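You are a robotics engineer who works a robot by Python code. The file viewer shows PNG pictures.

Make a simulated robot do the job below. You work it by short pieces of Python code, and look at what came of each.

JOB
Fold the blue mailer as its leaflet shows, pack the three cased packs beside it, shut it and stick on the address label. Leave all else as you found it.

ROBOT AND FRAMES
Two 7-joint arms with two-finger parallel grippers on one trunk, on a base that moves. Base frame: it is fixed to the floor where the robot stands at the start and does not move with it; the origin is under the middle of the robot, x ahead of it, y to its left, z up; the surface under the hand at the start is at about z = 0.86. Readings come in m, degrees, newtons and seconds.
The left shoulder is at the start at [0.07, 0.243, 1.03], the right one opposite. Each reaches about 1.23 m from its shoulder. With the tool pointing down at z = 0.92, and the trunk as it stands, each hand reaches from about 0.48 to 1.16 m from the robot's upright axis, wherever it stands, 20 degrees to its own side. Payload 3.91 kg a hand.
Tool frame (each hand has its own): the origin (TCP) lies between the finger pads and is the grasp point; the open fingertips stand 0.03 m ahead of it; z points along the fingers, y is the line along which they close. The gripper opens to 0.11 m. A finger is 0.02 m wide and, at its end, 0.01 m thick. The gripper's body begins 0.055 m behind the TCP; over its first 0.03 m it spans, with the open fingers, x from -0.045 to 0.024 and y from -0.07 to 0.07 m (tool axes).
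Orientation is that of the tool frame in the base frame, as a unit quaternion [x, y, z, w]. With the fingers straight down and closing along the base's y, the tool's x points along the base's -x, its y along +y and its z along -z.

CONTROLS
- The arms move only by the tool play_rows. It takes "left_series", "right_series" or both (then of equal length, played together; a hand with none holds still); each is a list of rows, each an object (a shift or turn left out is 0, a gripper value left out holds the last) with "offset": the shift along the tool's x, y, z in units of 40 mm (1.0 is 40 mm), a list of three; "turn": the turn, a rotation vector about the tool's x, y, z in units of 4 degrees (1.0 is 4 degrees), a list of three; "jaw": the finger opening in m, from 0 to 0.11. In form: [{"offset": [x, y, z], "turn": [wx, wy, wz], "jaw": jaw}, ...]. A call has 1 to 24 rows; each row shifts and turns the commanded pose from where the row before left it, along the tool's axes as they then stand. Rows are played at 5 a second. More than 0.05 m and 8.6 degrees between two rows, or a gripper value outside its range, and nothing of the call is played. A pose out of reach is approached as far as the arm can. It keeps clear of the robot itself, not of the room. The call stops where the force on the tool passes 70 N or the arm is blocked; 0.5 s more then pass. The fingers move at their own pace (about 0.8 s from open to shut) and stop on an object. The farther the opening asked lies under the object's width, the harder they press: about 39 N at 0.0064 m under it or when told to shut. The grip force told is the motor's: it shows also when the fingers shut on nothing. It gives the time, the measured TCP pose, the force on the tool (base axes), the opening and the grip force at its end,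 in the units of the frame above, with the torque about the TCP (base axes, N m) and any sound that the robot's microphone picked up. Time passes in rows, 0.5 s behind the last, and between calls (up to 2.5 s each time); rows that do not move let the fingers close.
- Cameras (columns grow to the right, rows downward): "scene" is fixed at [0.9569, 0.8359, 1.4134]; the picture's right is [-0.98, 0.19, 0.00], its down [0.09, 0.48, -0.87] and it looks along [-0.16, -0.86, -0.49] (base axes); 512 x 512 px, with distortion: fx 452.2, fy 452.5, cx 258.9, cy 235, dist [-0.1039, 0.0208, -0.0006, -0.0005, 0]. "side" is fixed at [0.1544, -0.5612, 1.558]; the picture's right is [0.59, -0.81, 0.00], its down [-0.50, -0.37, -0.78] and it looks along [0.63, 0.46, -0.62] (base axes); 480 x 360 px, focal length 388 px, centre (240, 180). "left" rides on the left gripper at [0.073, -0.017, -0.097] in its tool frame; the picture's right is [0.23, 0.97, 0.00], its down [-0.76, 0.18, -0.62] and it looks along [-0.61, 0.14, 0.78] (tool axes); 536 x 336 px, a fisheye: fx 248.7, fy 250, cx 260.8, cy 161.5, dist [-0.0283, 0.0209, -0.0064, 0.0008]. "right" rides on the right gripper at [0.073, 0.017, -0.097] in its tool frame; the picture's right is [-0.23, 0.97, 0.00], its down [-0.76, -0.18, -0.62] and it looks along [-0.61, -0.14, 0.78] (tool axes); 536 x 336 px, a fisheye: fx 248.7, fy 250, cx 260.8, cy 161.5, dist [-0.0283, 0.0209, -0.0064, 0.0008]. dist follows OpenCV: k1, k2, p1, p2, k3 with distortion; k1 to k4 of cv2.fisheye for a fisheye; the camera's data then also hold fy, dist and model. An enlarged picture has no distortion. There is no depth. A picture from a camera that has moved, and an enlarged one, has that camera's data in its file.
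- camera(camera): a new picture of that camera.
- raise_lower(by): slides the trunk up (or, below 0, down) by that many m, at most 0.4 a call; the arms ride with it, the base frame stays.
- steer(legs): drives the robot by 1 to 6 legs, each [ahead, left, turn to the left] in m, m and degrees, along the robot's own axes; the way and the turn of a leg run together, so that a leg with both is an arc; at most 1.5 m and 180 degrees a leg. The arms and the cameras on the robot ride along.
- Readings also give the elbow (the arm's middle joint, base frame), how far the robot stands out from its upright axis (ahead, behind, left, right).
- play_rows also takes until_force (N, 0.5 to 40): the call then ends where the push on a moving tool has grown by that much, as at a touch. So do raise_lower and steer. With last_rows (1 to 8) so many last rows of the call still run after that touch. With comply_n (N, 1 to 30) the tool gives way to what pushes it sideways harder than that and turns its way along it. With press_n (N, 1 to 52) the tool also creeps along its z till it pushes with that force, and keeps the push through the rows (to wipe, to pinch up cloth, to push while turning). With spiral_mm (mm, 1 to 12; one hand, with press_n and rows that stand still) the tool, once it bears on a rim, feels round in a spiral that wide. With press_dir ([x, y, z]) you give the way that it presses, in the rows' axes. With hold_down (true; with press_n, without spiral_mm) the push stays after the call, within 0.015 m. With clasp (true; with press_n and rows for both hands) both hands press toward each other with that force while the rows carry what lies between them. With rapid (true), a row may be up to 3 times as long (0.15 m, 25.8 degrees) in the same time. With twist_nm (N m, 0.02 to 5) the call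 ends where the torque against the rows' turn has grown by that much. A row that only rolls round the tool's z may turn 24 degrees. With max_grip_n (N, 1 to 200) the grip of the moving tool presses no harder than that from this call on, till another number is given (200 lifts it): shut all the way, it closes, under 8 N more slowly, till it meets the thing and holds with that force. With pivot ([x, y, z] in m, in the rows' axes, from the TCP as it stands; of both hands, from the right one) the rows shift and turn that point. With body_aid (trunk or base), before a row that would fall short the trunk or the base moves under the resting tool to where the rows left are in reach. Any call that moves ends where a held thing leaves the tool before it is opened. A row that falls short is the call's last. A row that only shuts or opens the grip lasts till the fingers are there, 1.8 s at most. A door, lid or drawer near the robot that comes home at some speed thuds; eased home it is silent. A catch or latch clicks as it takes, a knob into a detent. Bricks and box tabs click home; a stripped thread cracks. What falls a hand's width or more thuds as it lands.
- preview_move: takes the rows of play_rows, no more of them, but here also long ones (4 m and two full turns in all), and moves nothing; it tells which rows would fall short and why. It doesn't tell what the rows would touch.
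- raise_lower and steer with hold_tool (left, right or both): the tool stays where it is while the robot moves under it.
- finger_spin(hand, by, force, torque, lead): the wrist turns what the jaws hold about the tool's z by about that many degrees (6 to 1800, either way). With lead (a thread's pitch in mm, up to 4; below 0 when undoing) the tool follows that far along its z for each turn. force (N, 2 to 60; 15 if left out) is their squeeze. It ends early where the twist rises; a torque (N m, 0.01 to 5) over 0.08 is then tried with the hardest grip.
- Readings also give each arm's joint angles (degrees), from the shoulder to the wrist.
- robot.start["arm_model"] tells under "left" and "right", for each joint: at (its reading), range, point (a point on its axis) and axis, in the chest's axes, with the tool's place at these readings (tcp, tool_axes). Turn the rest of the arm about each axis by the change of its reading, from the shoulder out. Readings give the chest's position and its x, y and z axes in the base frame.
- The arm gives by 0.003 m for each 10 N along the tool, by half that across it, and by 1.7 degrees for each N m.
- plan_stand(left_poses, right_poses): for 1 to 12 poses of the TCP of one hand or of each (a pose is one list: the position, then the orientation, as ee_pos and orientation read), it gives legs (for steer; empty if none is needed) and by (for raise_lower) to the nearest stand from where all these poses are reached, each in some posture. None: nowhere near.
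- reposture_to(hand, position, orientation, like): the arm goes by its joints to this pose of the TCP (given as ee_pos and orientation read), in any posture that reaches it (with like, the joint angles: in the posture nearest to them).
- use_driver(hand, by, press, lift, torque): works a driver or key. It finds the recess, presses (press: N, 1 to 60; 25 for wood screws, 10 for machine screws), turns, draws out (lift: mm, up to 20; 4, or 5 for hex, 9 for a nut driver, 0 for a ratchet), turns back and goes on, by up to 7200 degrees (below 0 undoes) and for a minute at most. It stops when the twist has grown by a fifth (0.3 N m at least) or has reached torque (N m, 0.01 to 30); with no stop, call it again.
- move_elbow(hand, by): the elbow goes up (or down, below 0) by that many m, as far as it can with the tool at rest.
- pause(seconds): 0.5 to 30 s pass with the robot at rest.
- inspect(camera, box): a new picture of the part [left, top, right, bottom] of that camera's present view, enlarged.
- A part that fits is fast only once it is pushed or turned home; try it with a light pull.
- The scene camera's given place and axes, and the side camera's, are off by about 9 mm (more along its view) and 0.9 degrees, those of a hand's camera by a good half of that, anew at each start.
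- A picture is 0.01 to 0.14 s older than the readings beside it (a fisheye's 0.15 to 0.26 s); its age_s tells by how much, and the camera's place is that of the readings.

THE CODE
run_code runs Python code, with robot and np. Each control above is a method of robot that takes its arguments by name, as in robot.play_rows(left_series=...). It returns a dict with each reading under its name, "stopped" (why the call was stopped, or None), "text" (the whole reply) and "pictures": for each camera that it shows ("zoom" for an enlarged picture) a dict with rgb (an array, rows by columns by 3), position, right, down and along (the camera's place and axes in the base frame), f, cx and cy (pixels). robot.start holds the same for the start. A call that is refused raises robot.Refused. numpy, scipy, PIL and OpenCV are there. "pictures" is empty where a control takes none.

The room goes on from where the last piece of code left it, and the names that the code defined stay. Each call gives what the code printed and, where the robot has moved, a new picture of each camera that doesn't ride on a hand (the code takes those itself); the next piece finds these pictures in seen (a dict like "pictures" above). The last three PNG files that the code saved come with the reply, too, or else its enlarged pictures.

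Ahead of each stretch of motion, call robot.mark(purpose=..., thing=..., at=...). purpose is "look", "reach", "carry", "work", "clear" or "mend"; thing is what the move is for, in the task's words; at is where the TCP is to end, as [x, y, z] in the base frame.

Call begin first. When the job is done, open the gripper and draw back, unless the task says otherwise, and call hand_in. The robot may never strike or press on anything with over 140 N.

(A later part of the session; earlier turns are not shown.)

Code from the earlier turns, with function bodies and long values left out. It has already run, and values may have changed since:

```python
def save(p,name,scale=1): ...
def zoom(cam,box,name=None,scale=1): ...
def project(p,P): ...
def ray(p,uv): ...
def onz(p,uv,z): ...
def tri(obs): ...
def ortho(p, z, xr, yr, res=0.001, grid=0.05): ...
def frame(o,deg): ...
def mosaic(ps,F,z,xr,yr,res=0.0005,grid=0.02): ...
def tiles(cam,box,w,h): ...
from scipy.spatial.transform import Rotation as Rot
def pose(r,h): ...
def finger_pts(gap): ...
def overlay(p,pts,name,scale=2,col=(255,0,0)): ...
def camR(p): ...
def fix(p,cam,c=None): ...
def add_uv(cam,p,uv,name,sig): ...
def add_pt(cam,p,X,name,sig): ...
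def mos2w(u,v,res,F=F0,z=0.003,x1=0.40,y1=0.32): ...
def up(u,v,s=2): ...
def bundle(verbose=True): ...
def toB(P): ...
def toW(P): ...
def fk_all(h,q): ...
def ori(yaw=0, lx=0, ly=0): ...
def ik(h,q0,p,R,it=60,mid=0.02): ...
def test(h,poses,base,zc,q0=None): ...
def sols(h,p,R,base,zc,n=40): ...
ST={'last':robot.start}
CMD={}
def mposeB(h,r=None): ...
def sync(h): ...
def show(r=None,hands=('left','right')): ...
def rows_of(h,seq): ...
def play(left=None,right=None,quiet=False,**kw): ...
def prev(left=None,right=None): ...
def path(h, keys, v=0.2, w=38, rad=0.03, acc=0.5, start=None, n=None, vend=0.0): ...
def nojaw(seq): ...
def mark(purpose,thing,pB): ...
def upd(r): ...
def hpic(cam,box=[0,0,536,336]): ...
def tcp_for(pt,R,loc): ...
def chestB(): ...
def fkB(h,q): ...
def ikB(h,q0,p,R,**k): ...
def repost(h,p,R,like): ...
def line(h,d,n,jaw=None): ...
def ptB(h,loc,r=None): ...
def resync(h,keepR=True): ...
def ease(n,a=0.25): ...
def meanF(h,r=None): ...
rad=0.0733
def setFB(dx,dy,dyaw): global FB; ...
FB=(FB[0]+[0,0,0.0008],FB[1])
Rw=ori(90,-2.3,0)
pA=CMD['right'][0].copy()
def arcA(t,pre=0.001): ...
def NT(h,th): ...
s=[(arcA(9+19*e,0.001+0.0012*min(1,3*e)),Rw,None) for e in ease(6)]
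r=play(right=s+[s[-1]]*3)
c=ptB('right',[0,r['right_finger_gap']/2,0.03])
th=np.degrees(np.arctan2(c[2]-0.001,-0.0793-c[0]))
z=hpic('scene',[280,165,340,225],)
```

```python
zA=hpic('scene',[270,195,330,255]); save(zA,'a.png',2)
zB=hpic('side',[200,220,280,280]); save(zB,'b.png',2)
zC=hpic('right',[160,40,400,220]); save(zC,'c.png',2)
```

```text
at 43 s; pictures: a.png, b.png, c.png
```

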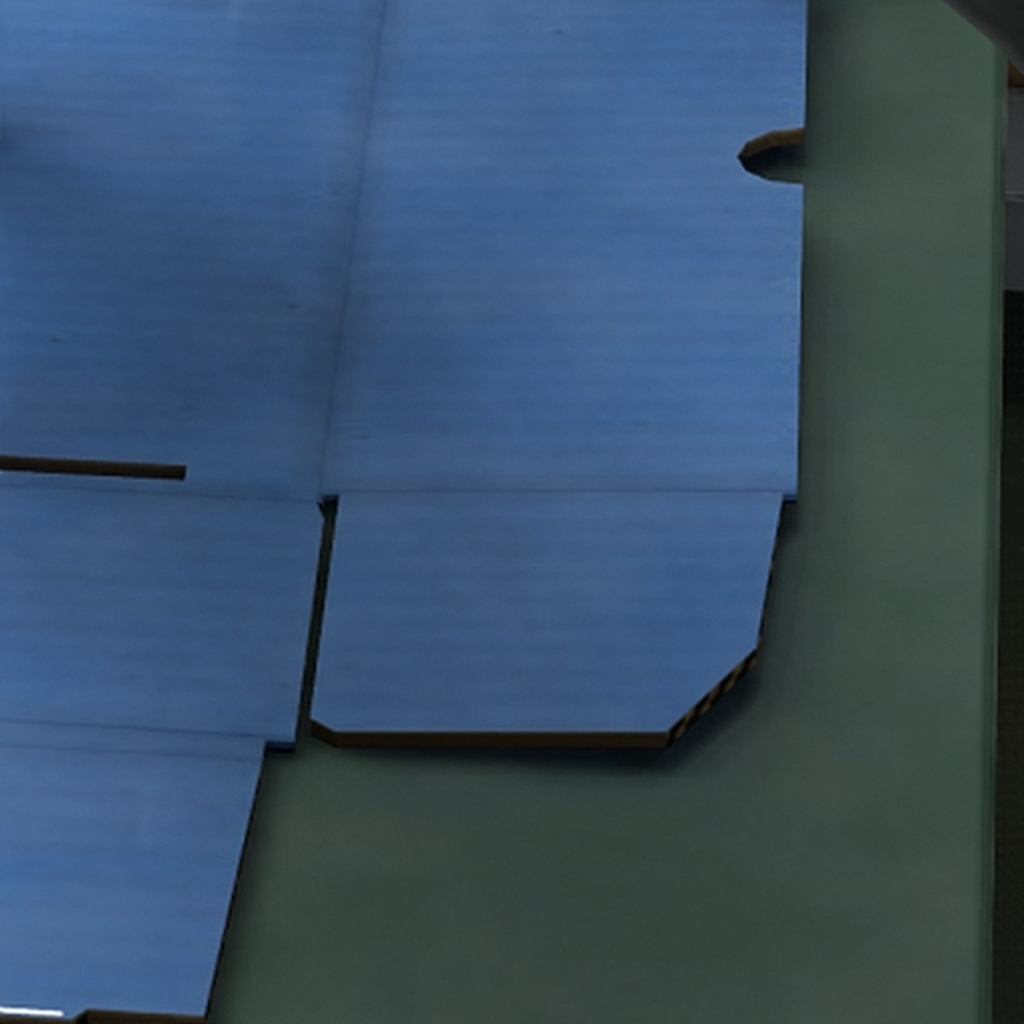

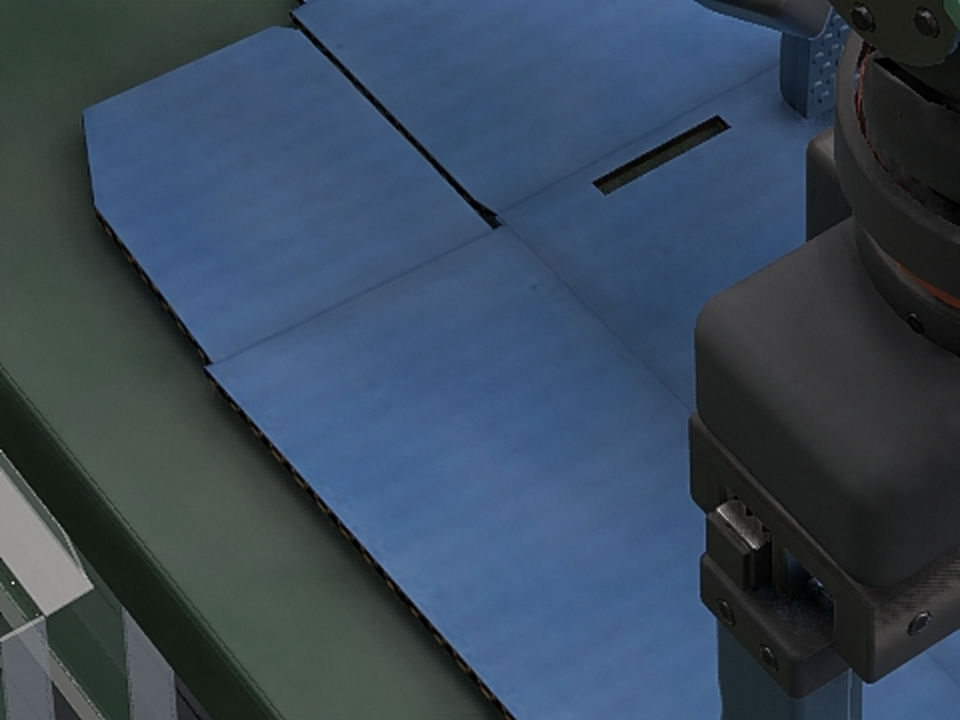

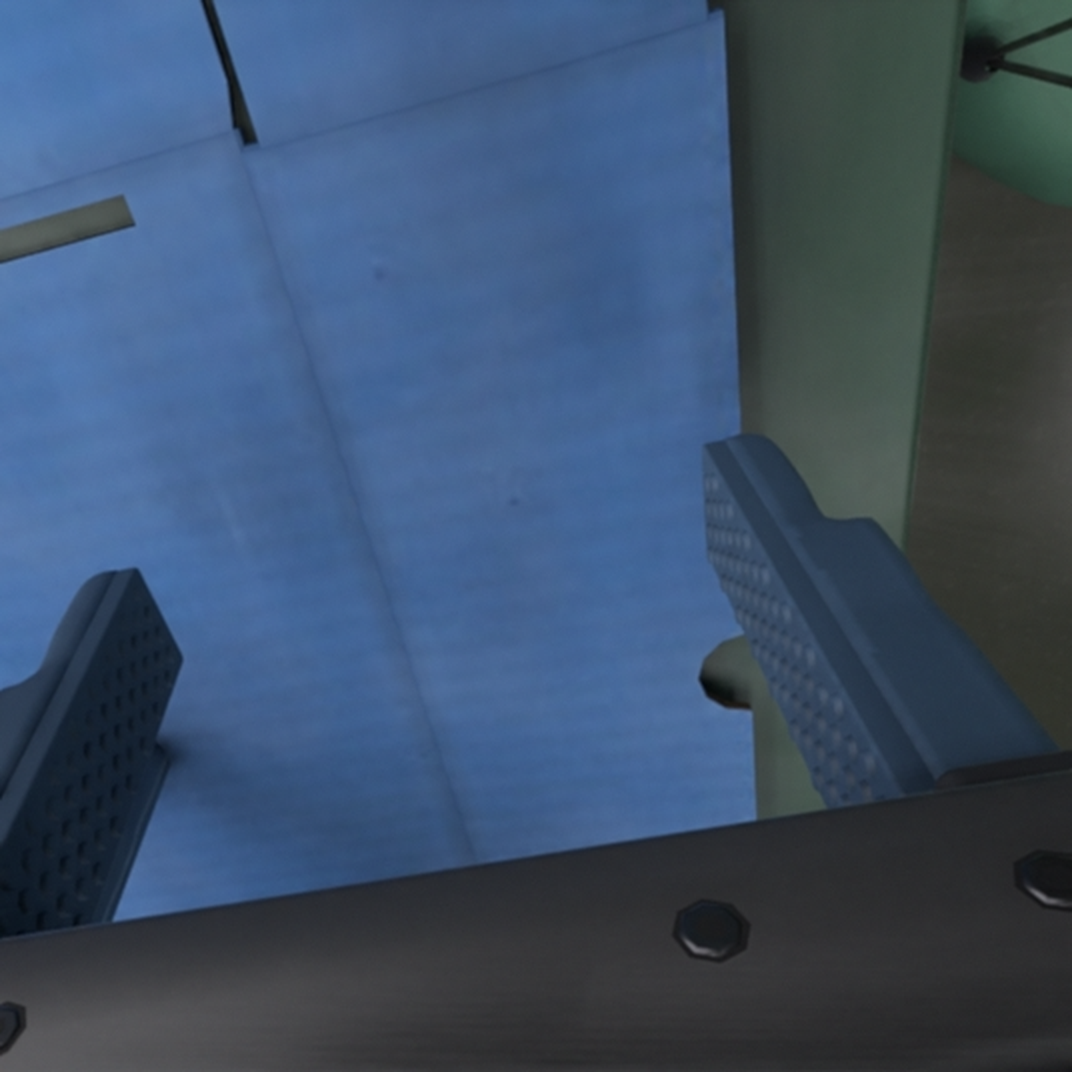

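```python
def T(*obs):
    X,e=tri([(p,up(*uv)) for p,uv in obs]); return np.round(toB(X)*1000,1),np.round(np.array(e)*1000,1)
def Z(p,uv,z): return np.round(toB(onz(p,up(*uv),FB[0][2]+z/1000))*1000,1)
print('corner',T((zA,(797,494)),(zB,(205,367))))
print('ear corner',T((zA,(668,732)),(zB,(84,111))))
print('slot end',T((zA,(186,472)),(zB,(599,188))))
print('crease corner',T((zA,(338,495)),(zB,(495,229))))
print('right slot end',Z(zC,(129,210),2),'corner',Z(zC,(724,10),7),Z(zC,(724,10),2))
```

```text
corner (array([-151. ,  117.2,    5.4]), array([0.1, 0.1]))
ear corner (array([-133.8,  191.1,    4.8]), array([0.3, 0.3]))
slot end (array([-57.5, 113.9,   1.3]), array([0.2, 0.2]))
crease corner (array([-81.2, 117.5,   0.8]), array([0.2, 0.2]))
right slot end [ -54.3 -113.5    2. ] corner [-148.  -118.3    7. ] [-148.9 -117.9    2. ]
at 43 s; pictures: none, as the robot has not moved
```

```python
setFB(0.0020,-0.0003,0.8)
mark('mend','blue mailer front wall',[-0.115,-0.055,0.035])
g=0.07; yw=-0.052
def Rf(al): return ori(90,-al,0)
def tipF(x,z,al,g=g,y=yw): R=Rf(al); return (tcp_for([x,y,z],R,[0,g/2,0.03]),R,g)
k0=tipF(-0.1575,0.020,5); k1=tipF(-0.1565,0.0035,5)
play(right=path('right',[k0,k1],v=0.1,rad=0.012),quiet=True)
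r=play(right=line('right',[0,0,-0.0048],6),until_force=1.5); resync('right')
print(np.round(ptB('right',[0,g/2,0.03])*1000,1))
```

```text
STOPPED: stopped in row 5 (right hand): the force on the tool changed by as much as was asked; the commanded pose now lies on the row's line, as far along as the tool got
left p [-2.8 53.7 32.7] err [-0.7  0.3  0.5] [ 0.  -0.3  0.6] F [ 1.4   0.54 35.2 ] M [0.1  0.05 0.28] gap 0.0998 grip 0.0 q [  86   46  -99  115  -98   80 -109]
right p [-123.9  -52.7   33.3] err [ 0.3 -0.7  1.7] [-0.  -0.1 -0.1] F [ 0.4  -0.61  1.1 ] M [ 0.02  0.02 -0.02] gap 0.0699 grip 0.0 q [  90   25 -104  122   76  -78    7]
  | right joints allow a turn about the tool's z of: [170.0, -180.0] / stopped in row 5 (right hand): the force on the tool changed by as much as was asked; the commanded pose now lies on the row's line, as far along as the tool got
[-156.1  -52.7    0.3]
at 46 s; pictures: scene, side
```

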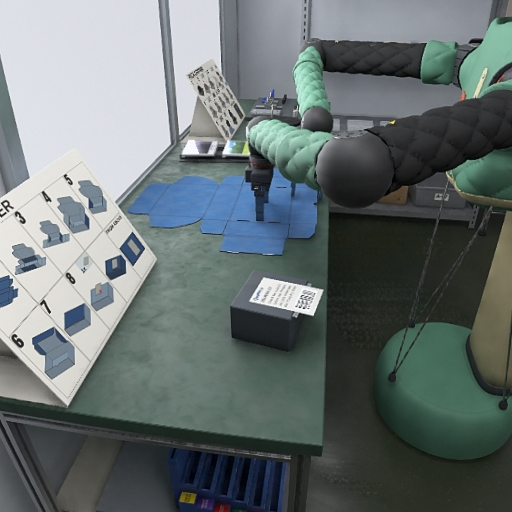

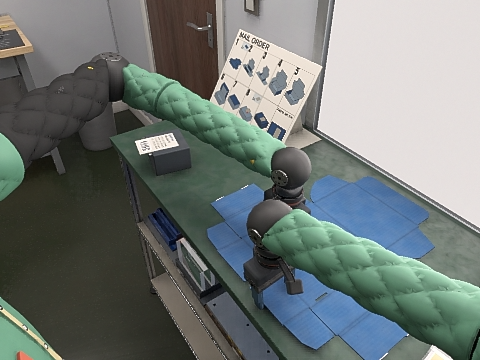

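```python
HX=-0.0793
def FA(th,al,d,pre):
    t=np.radians(th); a=np.radians(al)
    x=HX-0.073*np.cos(t)-0.001*np.sin(t); z=0.0005+0.073*np.sin(t)-0.001*np.cos(t)
    return tipF(x+d*np.sin(a)/1000+pre*np.cos(a)/1000,z-d*np.cos(a)/1000+pre*np.sin(a)/1000*0.5,al)
def FU(th,al,r=0.058):
    t=np.radians(th); return tipF(HX-r*np.cos(t)-0.001*np.sin(t),0.0005+r*np.sin(t)-0.001*np.cos(t),al)
s=[FA(3.4,5,3.6,-2),FA(3.4,5,3.6,1),FA(3.6,5,3.6,3.0),FA(5,8,3.6,3.2),FA(8,14,3.6,3.2),FA(11.5,21,3.6,3.2),FA(15,28,3.7,3),FA(19,35,4,3),FA(24,41,5,2.5),FA(30,46,7,2),FA(37,49,10,1),FA(45,50,14,0),FU(53,50),FU(58,49),FU(60,48)]
s=nojaw(s)
prev(right=s)
mark('work','blue mailer front wall',s[-1][0])
r=play(right=s+[s[-1]]*3); c=ptB('right',[0,g/2,0.03]); th=np.degrees(np.arctan2(c[2]-0.0005,HX-c[0])); print(meanF('right'),np.round(c*1000,1),th,NT('right',th))
save(zoom('scene',[240,150,340,250]),'a.png',2)
```

```text
preview: every row is in reach
left p [-2.5 53.6 32.6] err [-0.4  0.2  0.4] [ 0.  -0.3  0.6] F [ 2.06  1.8  36.8 ] M [0.12 0.06 0.29] gap 0.0998 grip 0.2 q [  86   46  -99  115  -98   80 -109]
right p [-109.3  -51.4   97. ] err [-1.3  0.6  0.7] [-0.4  0.3 -0.1] F [-6.    0.43  0.8 ] M [-0.06  0.18 -0.06] gap 0.0704 grip 1.6 q [  96   21 -112  134   36  -93   28]
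  | right joints allow a turn about the tool's z of: [240.0, -180.0]
[-5.38375478 -1.0439274   0.1       ] [-110.7  -51.7   50.9] 58.08977654435228 (np.float64(2.93), np.float64(4.52))
at 50 s; pictures: scene, side, a.png
```

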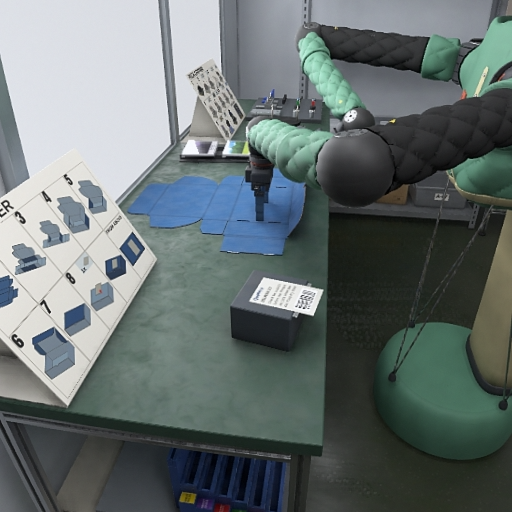

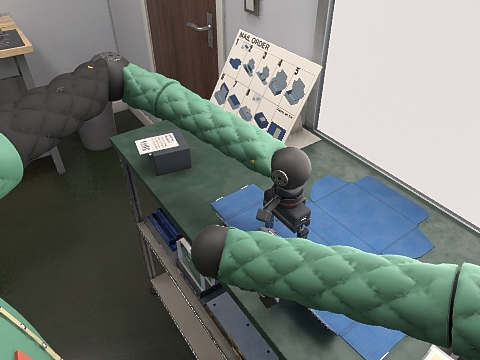

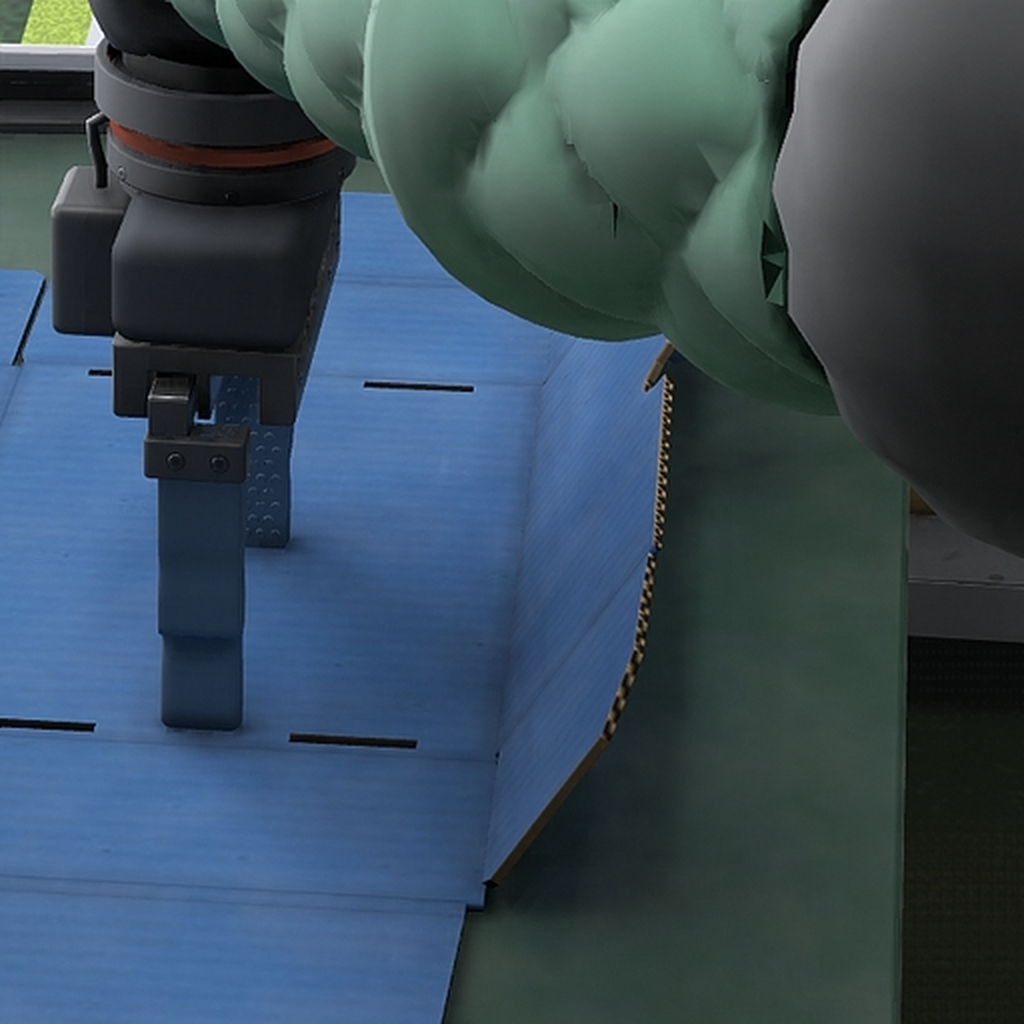

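```python
def rep(h='right'):
    c=ptB(h,[0,ST['last'][h+'_finger_gap']/2,0.03]); th=np.degrees(np.arctan2(c[2]-0.0005,HX-c[0]))+1; n,t=NT(h,th); rr=np.hypot(c[2]-0.0005,HX-c[0]); print('theta',round(th,1),'r',round(rr*1000,1),'N,T',n,t,'M',round(t*rr,3))
s=nojaw([FU(60+46*e,48-10*e) for e in ease(8)])
r=play(right=s+[s[-1]]*4,quiet=True); rep()
s=nojaw([FU(106-9*e,38) for e in ease(3)])
r=play(right=s+[s[-1]]*5); rep()
save(zoom('scene',[240,150,340,250]),'a.png',2)
```

```text
theta 105.2 r 57.9 N,T -2.39 3.16 M 0.183
left p [-2.5 53.6 32.7] err [-0.4  0.2  0.5] [ 0.  -0.3  0.6] F [ 1.88  2.37 35.4 ] M [0.08 0.06 0.36] gap 0.0998 grip 0.0 q [  86   46  -99  115  -98   80 -109]
right p [-64.5 -51.4 105. ] err [-0.4  0.6  1.6] [-0.1 -0.  -0.1] F [-2.71  0.3   0.9 ] M [ 0.05  0.11 -0.02] gap 0.0703 grip 1.0 q [  98   24 -108  128   48  -84   19]
  | right joints allow a turn about the tool's z of: [200.0, -230.0]
theta 96.4 r 59.5 N,T -0.36 2.56 M 0.152
at 54 s; pictures: scene, side, a.png
```

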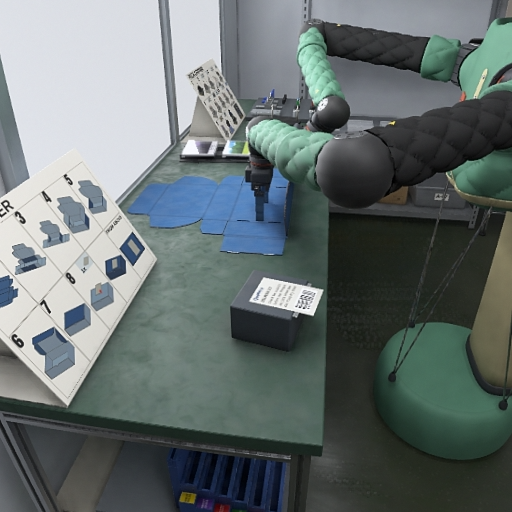

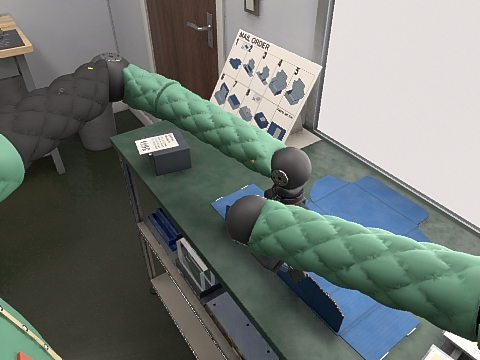

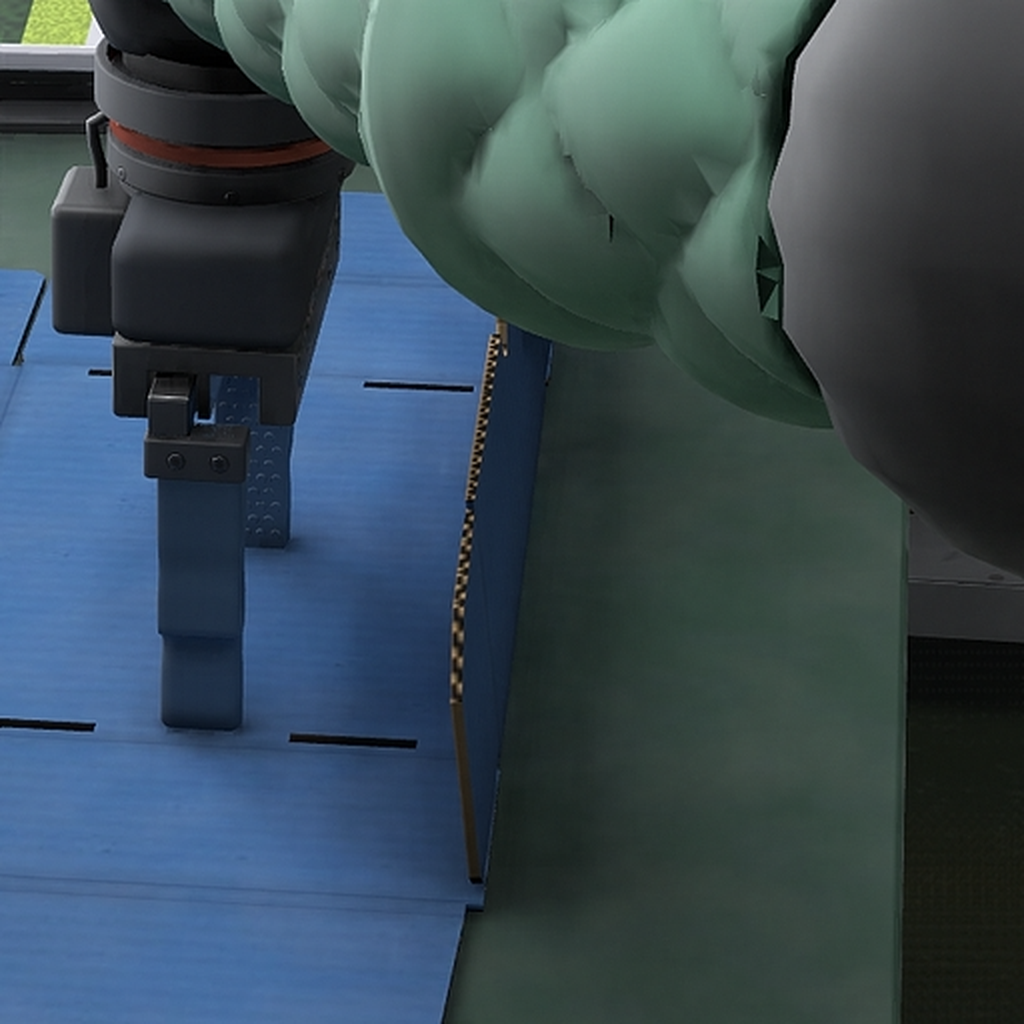

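```python
s=nojaw([FU(97-19*e,38) for e in ease(4)])
r=play(right=s+[s[-1]]*8); rep()
zA=hpic('scene',[255,180,330,255]); save(zA,'a.png',2)
```

```text
left p [-2.5 53.6 32.7] err [-0.4  0.2  0.5] [ 0.  -0.3  0.6] F [ 2.24  1.54 35.  ] M [0.07 0.   0.31] gap 0.0998 grip 0.2 q [  86   46  -99  115  -98   80 -109]
right p [-83.9 -51.2 103.6] err [-0.6  0.8  1.4] [-0.1 -0.3 -0.3] F [-1.32  0.53 -0.5 ] M [0.05 0.07 0.02] gap 0.0703 grip 0.8 q [  97   23 -108  130   48  -86   21]
  | right joints allow a turn about the tool's z of: [200.0, -230.0]
theta 77.8 r 59.4 N,T -0.4 1.4 M 0.083
at 57 s; pictures: scene, side, a.png
```

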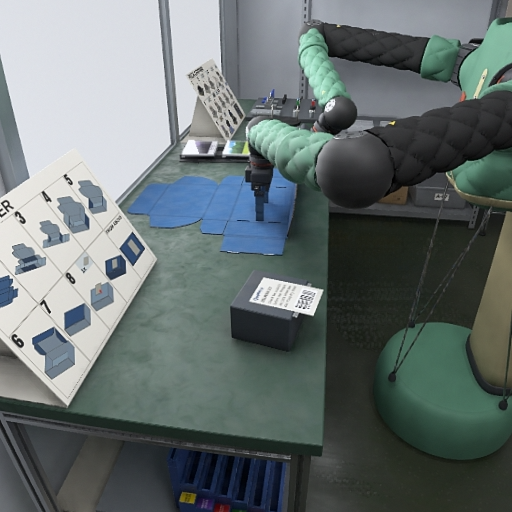

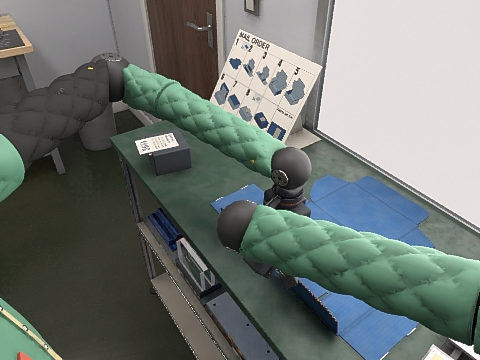

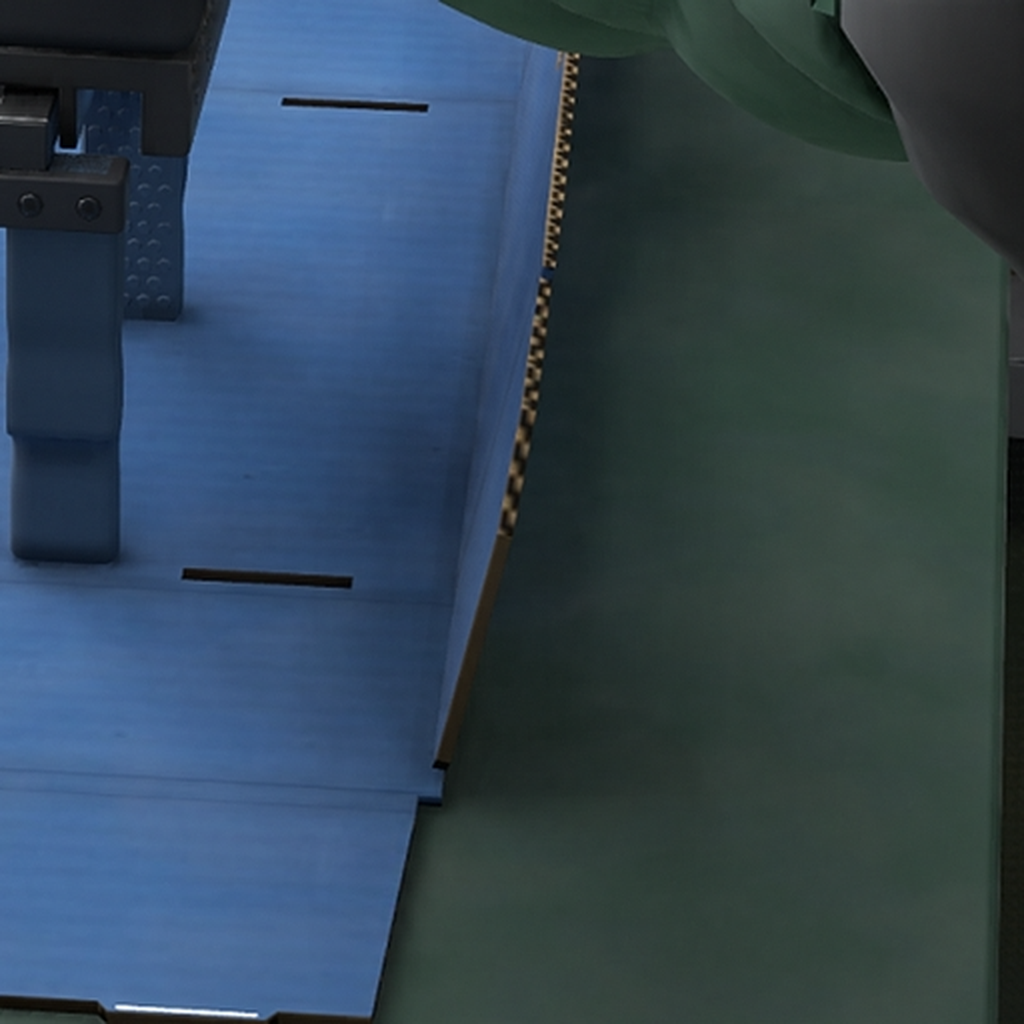

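```python
s=nojaw([FU(78+68*e,38-6*e) for e in ease(10)])
mark('work','blue mailer front wall',s[-1][0])
r=play(right=s+[s[-1]]*5); rep()
zA=hpic('scene',[235,170,320,255]); save(zA,'a.png',2)
s=nojaw([FU(146-78*e,32-8*e) for e in ease(9)])
mark('clear','blue mailer front wall',s[-1][0])
r=play(right=s+[s[-1]]*2); rep()
zB=hpic('scene',[235,170,320,255]); save(zB,'b.png',2)
```

```text
left p [-2.5 53.6 32.7] err [-0.4  0.2  0.5] [ 0.  -0.3  0.6] F [ 3.1   1.49 34.7 ] M [0.05 0.06 0.31] gap 0.0998 grip 0.0 q [  86   46  -99  115  -98   81 -109]
right p [-20.6 -51.8  81.7] err [-2.6  0.2  3.9] [-0.2  0.   0. ] F [-4.53 -0.26  8.  ] M [0.   0.29 0.03] gap 0.0698 grip 0.0 q [  96   24 -108  121   54  -78   12]
  | right joints allow a turn about the tool's z of: [180.0, -130.0]
theta 141.4 r 58.4 N,T 1.92 10.12 M 0.591
left p [-2.5 53.6 32.7] err [-0.4  0.2  0.5] [ 0.  -0.3  0.6] F [ 1.71  1.9  34.7 ] M [0.06 0.04 0.34] gap 0.0998 grip 0.1 q [  86   46  -99  115  -98   80 -109]
right p [-84.4 -50.5  97.2] err [-2.2  1.5  1.7] [-0.2 -0.3 -0.2] F [ 0.91 -0.55  0.2 ] M [ 0.01 -0.02  0.04] gap 0.0699 grip 0.0 q [  97   25 -106  126   63  -81   14]
  | right joints allow a turn about the tool's z of: [180.0, -210.0]
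theta 66.9 r 60.2 N,T -0.44 0.25 M 0.015
at 62 s; pictures: scene, side, a.png, b.png
```

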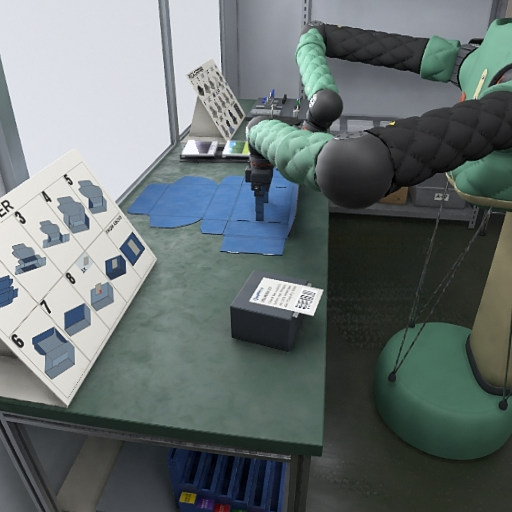

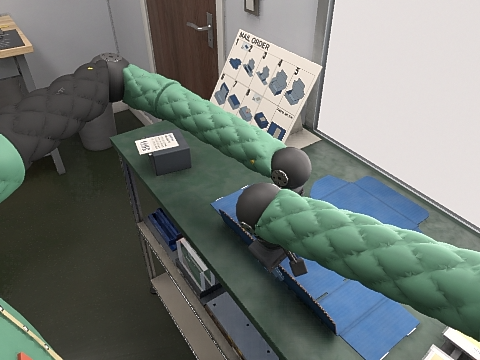

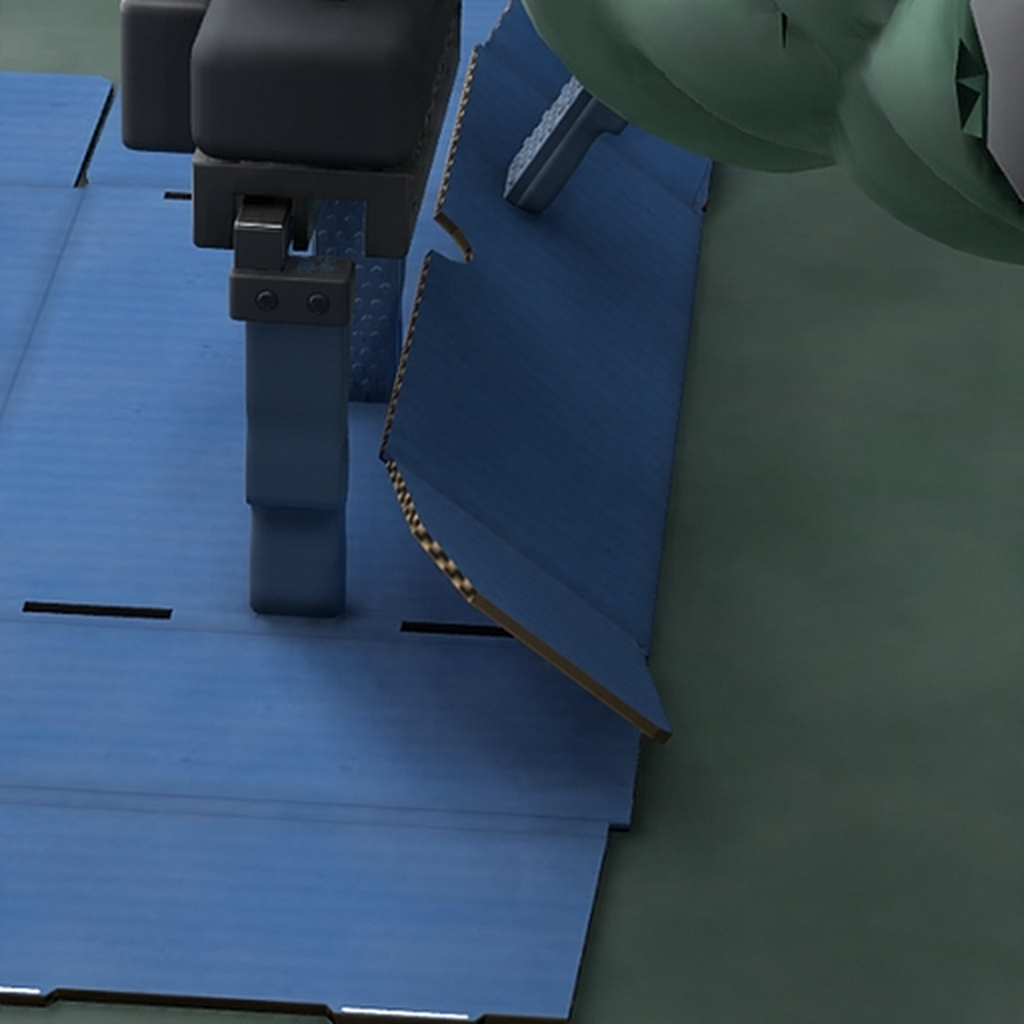

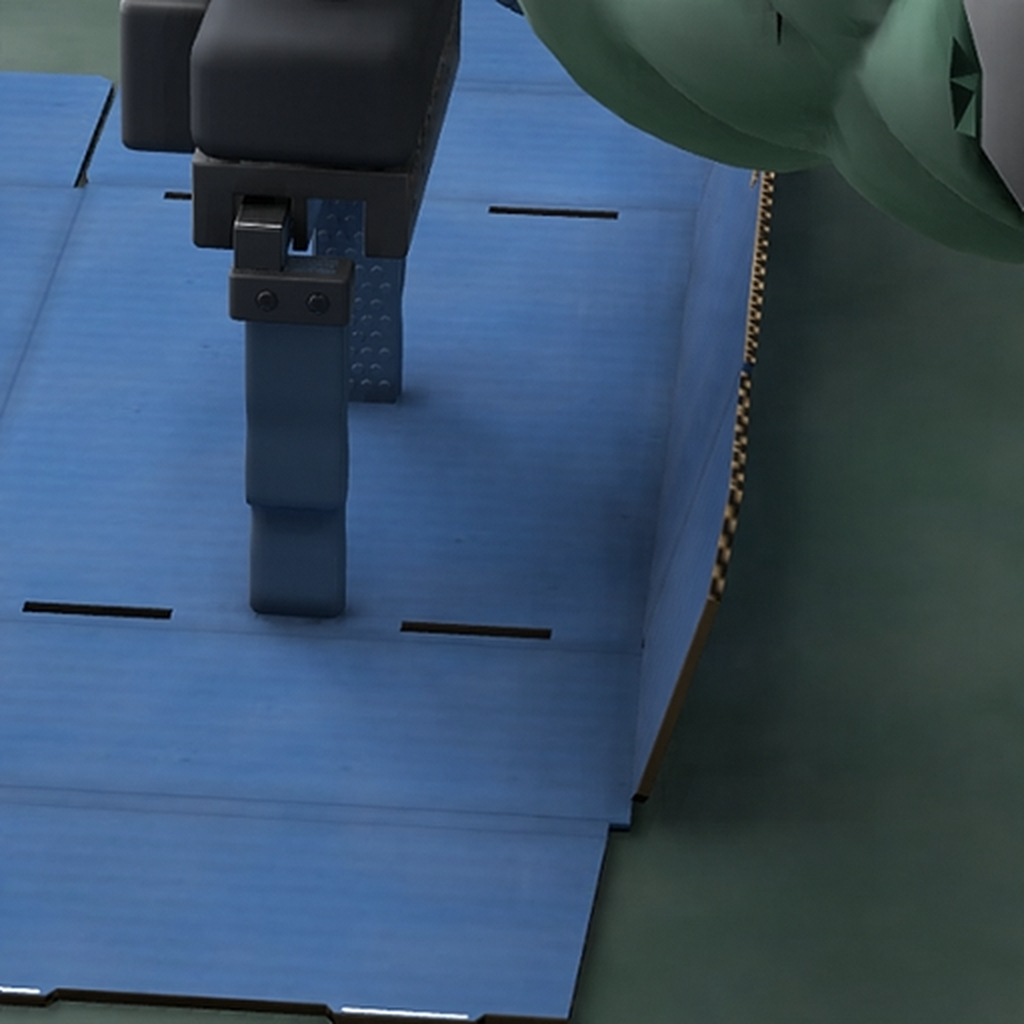

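```python
def onplane(p,uv,axis,val):
    o,d=ray(p,up(*uv)); o=toB(o); d=d@FB[1]; return o+d*(val-o[axis])/d[axis]
def wallang(p,uv,y):
    X=onplane(p,uv,1,y); return np.round(X*1000,1),np.degrees(np.arctan2(X[2]-0.001,HX-X[0])),np.hypot(X[2]-0.001,HX-X[0])
print(wallang(zA,(383,457),0.118),wallang(zB,(748,368),0.118))
zC=hpic('left',[100,0,420,200]); save(zC,'a.png',2)
zD=hpic('right',[100,0,460,230]); save(zD,'b.png',2)
zE=hpic('side',[200,190,400,360]); save(zE,'c.png',2)
```

```text
(array([-21. , 118. ,  43.8]), np.float64(143.70521007470975), np.float64(0.0723833815146666)) (array([-98.3, 118. ,  68.9]), np.float64(74.4022124510569), np.float64(0.07054176589348313))
at 62 s; pictures: a.png, b.png, c.png
```

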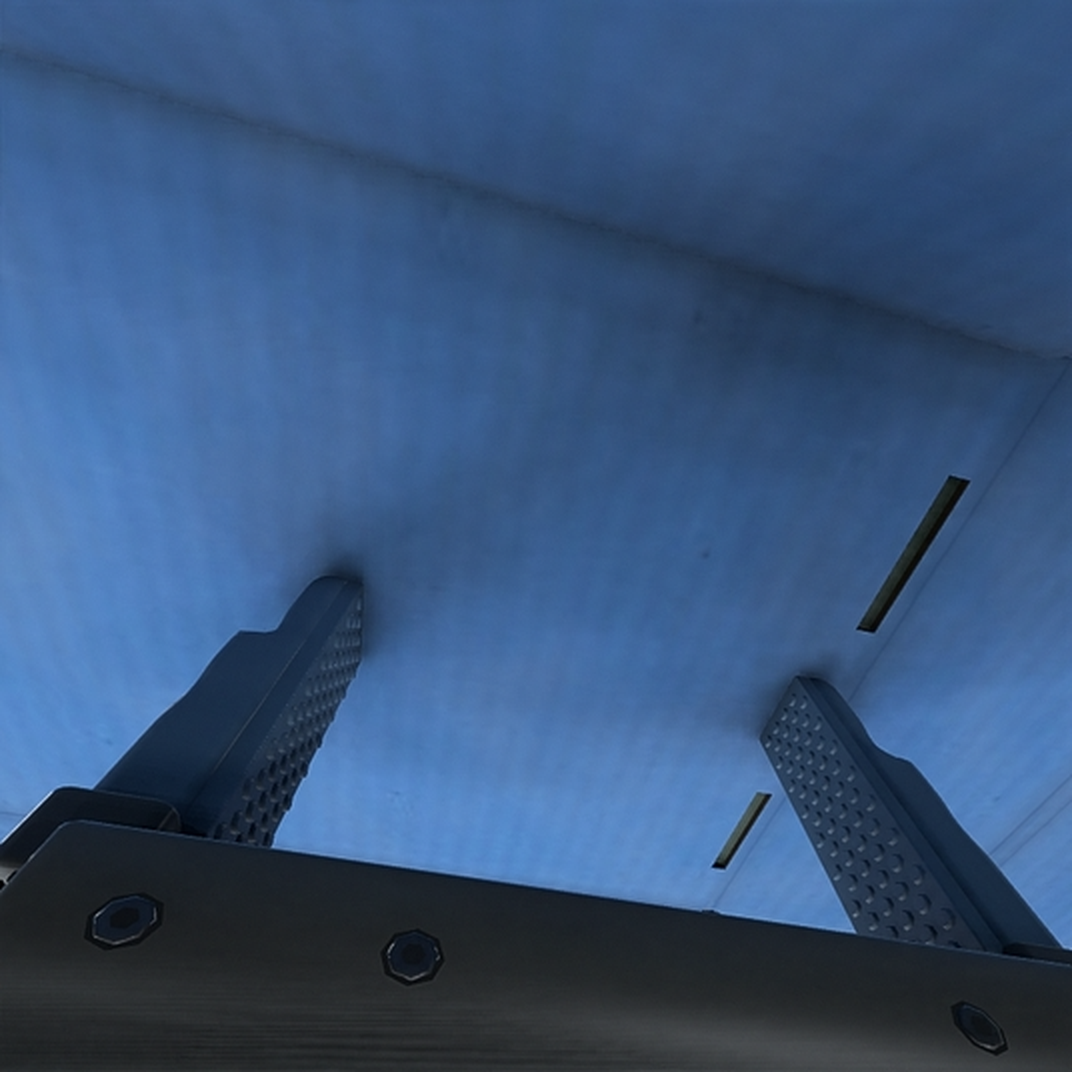

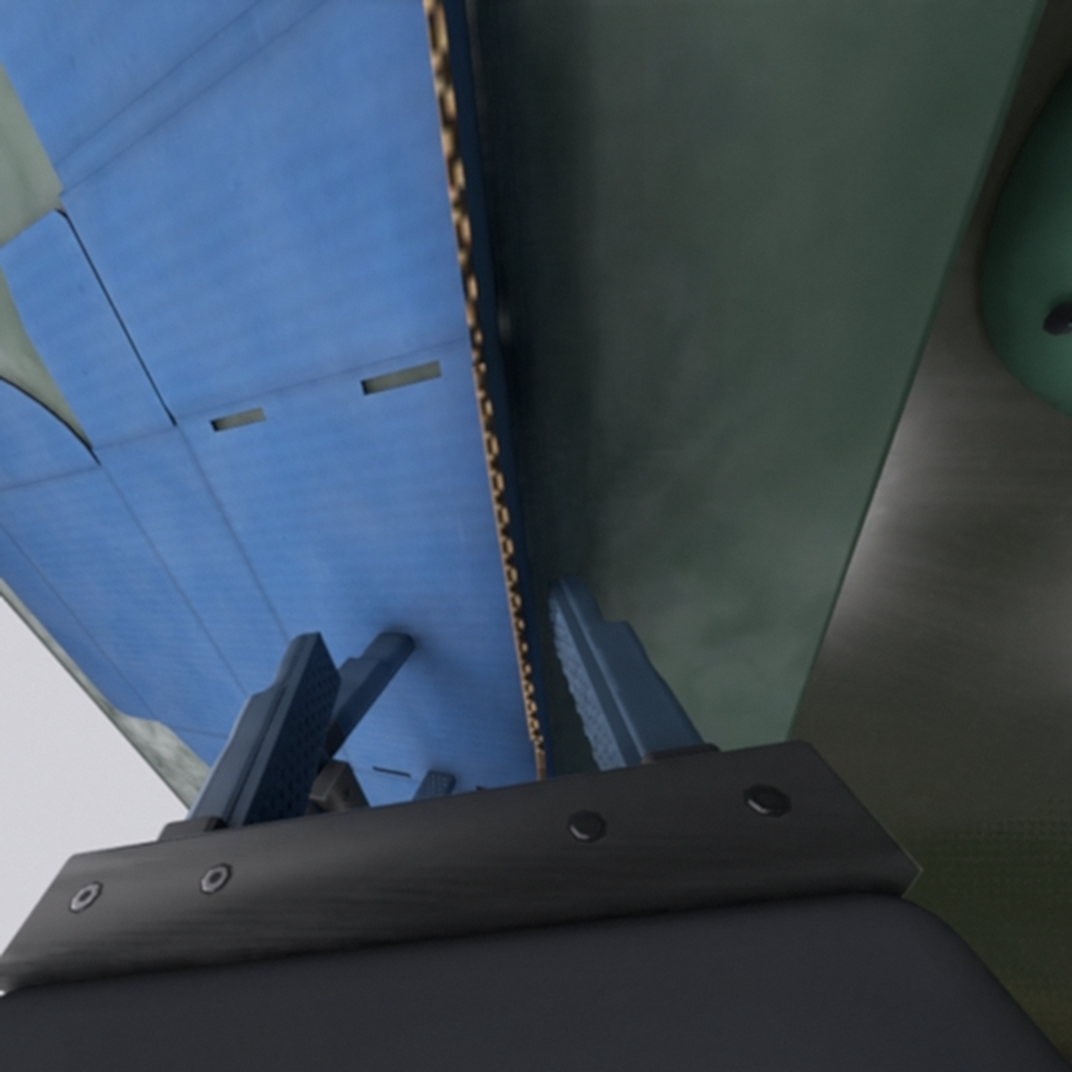

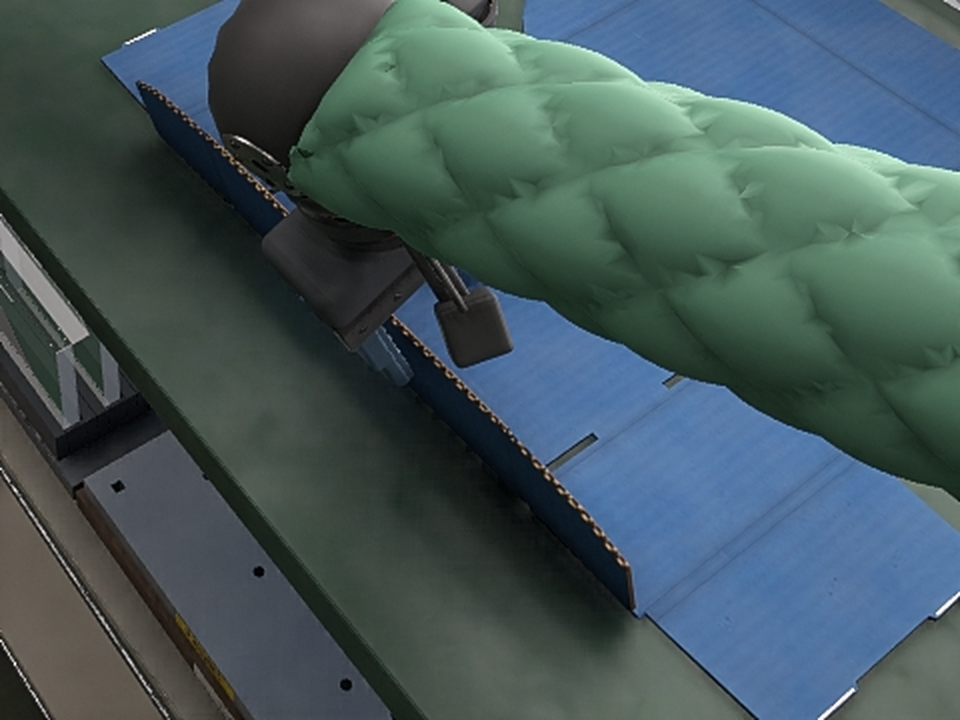

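```python
BX=0.0793
def rotB(th): return Rot.from_rotvec([0,-np.radians(th),0]).as_matrix()   # raises +x side
def hand_from(u,padn,finger):
    # u: finger direction, padn: direction the active pad faces; finger=+1: active finger is at +y of tool
    z=np.array(u)/np.linalg.norm(u); y=-finger*np.array(padn); y=y-z*(y@z); y/=np.linalg.norm(y)
    return np.stack([np.cross(y,z),y,z],1)
m0=np.array([0.948,-0.319,0]); m0/=np.linalg.norm(m0); C0=np.array([0.2834,-0.158,0.0])
g=0.07
def LID(th,beta,pre=0.0,dn=0.0,g=0.07,m=m0,C=None):
    C=C0 if C is None else C
    Q=rotB(th); h=np.array([BX,0,0.0005]); mm=Q@m; n=Q@np.array([0,0,1.]); b=np.radians(beta)
    u=-n*np.cos(b)-mm*np.sin(b); pn=-mm*np.cos(b)+n*np.sin(b); R=hand_from(u,pn,-1)
    c=h+Q@(C-h)-mm*pre+u*dn
    return (tcp_for(c,R,[0,-g/2,0.03]),R,g)
k=LID(0,2.4,-0.005); print(np.round(k[1],2),k[0])
p,R=CMD['right']
s=path('right',[(p+[-0.008,-0.01,0.045],R,g),(np.array([0.05,-0.125,0.125]),ori(82,-8,0),g),(k[0]+[0,0,0.04],k[1],g),(k[0]+[0,0,0.003],k[1],g)],v=[0.15,0.24,0.24,0.12],rad=[0.025,0.08,0.03])
prev(right=s)
mark('reach','blue mailer back wall and lid',k[0])
resync('left'); pl,Rl=CMD['left']
play(right=s)
play(left=[(pl,Rl,None)]*2,press_n=45,hold_down=True,quiet=True)
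r=play(right=line('right',[0,0,-0.0056],7),until_force=1.5); resync('right')
print(np.round(ptB('right',[0,-g/2,0.03])*1000,1))
z=hpic('right',[100,0,450,230]); p,R=pose(ST['last'],'right'); overlay(z,toW([[0.2782,-0.1737,0.0015],[0.2995,-0.110,0.0015],[0.3077,-0.110,0.0015],C0]),'a.png')
```

```text
[[-0.32 -0.95 -0.04]
 [-0.95  0.32  0.01]
 [-0.    0.04 -1.  ]] [ 0.25618637 -0.14884267  0.03143933]
preview: every row is in reach
left p [-2.5 53.6 32.7] err [0. 0. 0.] [ 0.  -0.3  0.6] F [ 2.37  1.79 33.7 ] M [0.02 0.03 0.34] gap 0.0998 grip 0.1 q [  86   46  -99  115  -98   80 -109]
right p [ 257.  -150.7   36.8] err [ 0.8 -1.9  2.4] [-0.1 -0.2 -0.1] F [-1.06  1.03  0.3 ] M [0.01 0.01 0.01] gap 0.0699 grip 0.1 q [  89   19 -101   67   95  -80  -25]
  | right joints allow a turn about the tool's z of: [200.0, -140.0]
STOPPED: stopped in row 7 (right hand): the force on the tool changed by as much as was asked; the commanded pose now lies on the row's line, as far along as the tool got
left p [-2.5 53.6 32.6] err [ 0.   0.  -0.1] [ 0.  -0.3  0.6] F [ 0.54  3.31 46.3 ] M [0.13 0.1  0.32] gap 0.0998 grip 0.1 q [  86   46  -99  115  -98   80 -109]
right p [ 255.2 -149.9   31.1] err [-0.9 -1.1  2.3] [-0.  -0.3 -0.1] F [0.11 0.98 0.4 ] M [ 0.03 -0.02  0.06] gap 0.0699 grip 0.1 q [  88   19 -101   67   94  -80  -25]
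  | right joints allow a turn about the tool's z of: [200.0, -140.0] / stopped in row 7 (right hand): the force on the tool changed by as much as was asked; the commanded pose now lies on the row's line, as far along as the tool got
[ 287.3 -160.8   -0.2]
at 68 s; pictures: scene, side, a.png
```

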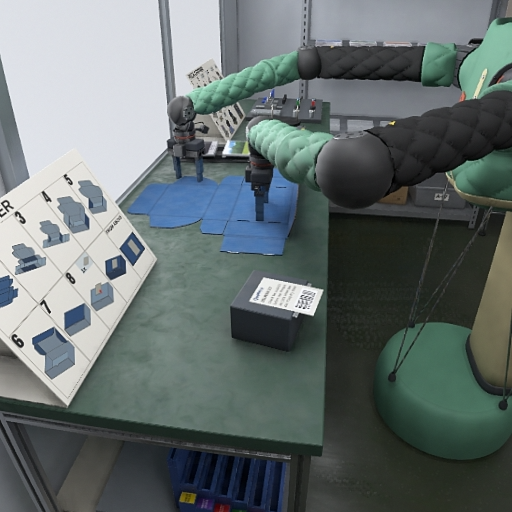

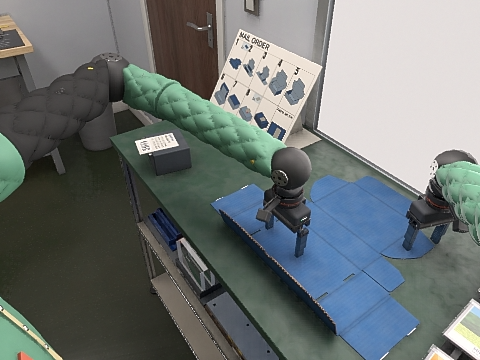

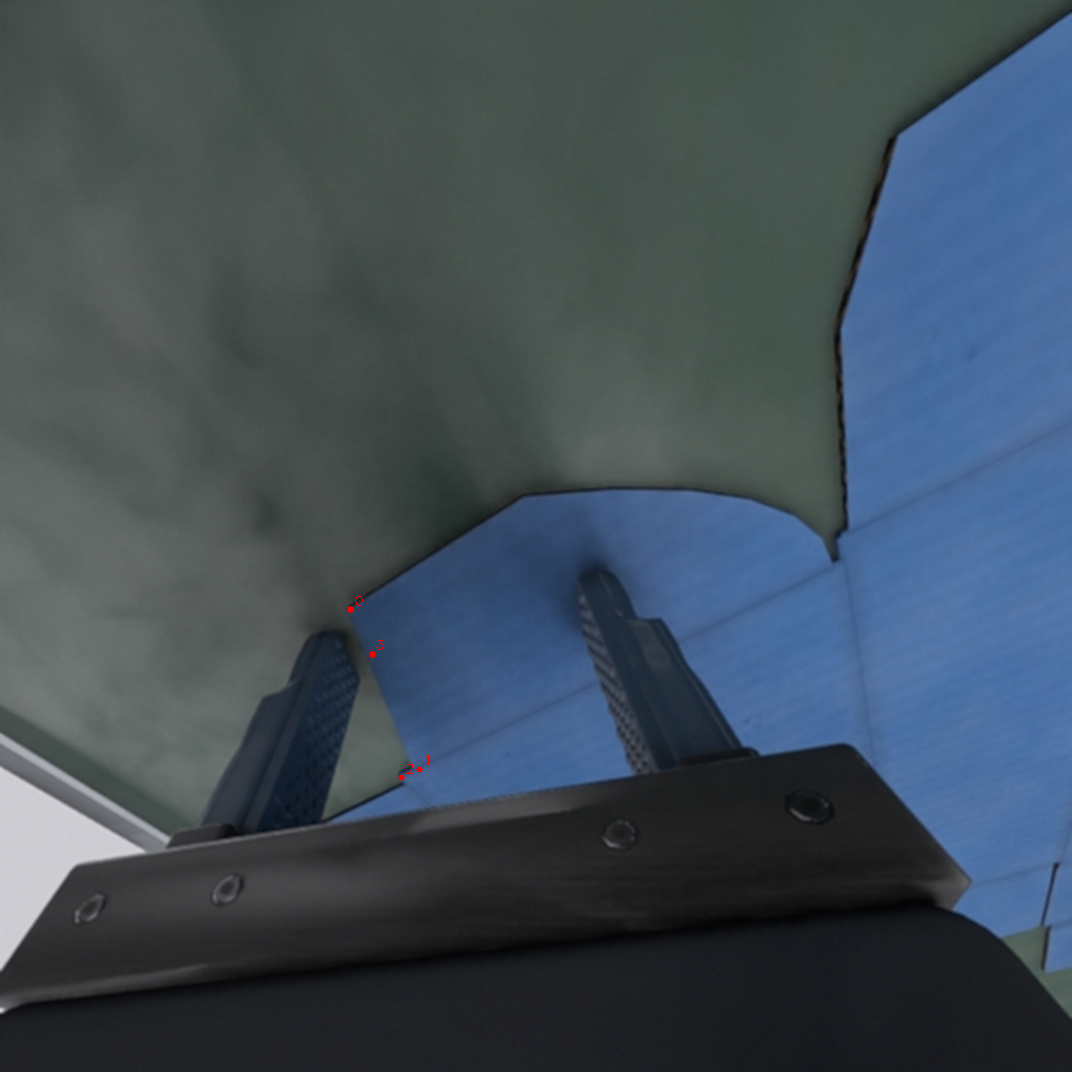

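```python
p,R=CMD['right']
s=[(p-m0*d+[0,0,-0.0006],R,None) for d in (0.002,0.0045,0.0062,0.0075)]
mark('work','blue mailer back wall and lid',LID(65,68)[0])
r=play(right=s+[s[-1]]*3); print(meanF('right'),meanF('right')@m0,np.round(ptB('right',[0,-g/2,0.03])*1000,1))
```

```text
left p [-2.5 53.5 32.6] err [ 0.  -0.1 -0.1] [ 0.  -0.3  0.6] F [ 0.12  3.29 46.4 ] M [0.09 0.11 0.35] gap 0.0998 grip 0.1 q [  86   46  -99  115  -98   80 -109]
right p [ 250.  -149.1   32.3] err [ 1.8 -1.5  1.8] [-0.3 -0.3 -0.1] F [ 3.86  0.05 -0.5 ] M [-0.02 -0.06 -0.03] gap 0.0701 grip 1.5 q [  88   19 -101   68   94  -79  -24]
  | right joints allow a turn about the tool's z of: [200.0, -140.0]
[ 3.95459435 -0.61820992  0.16      ] 3.9452472467233 [ 282.1 -160.     1.1]
at 69 s; pictures: scene, side
```

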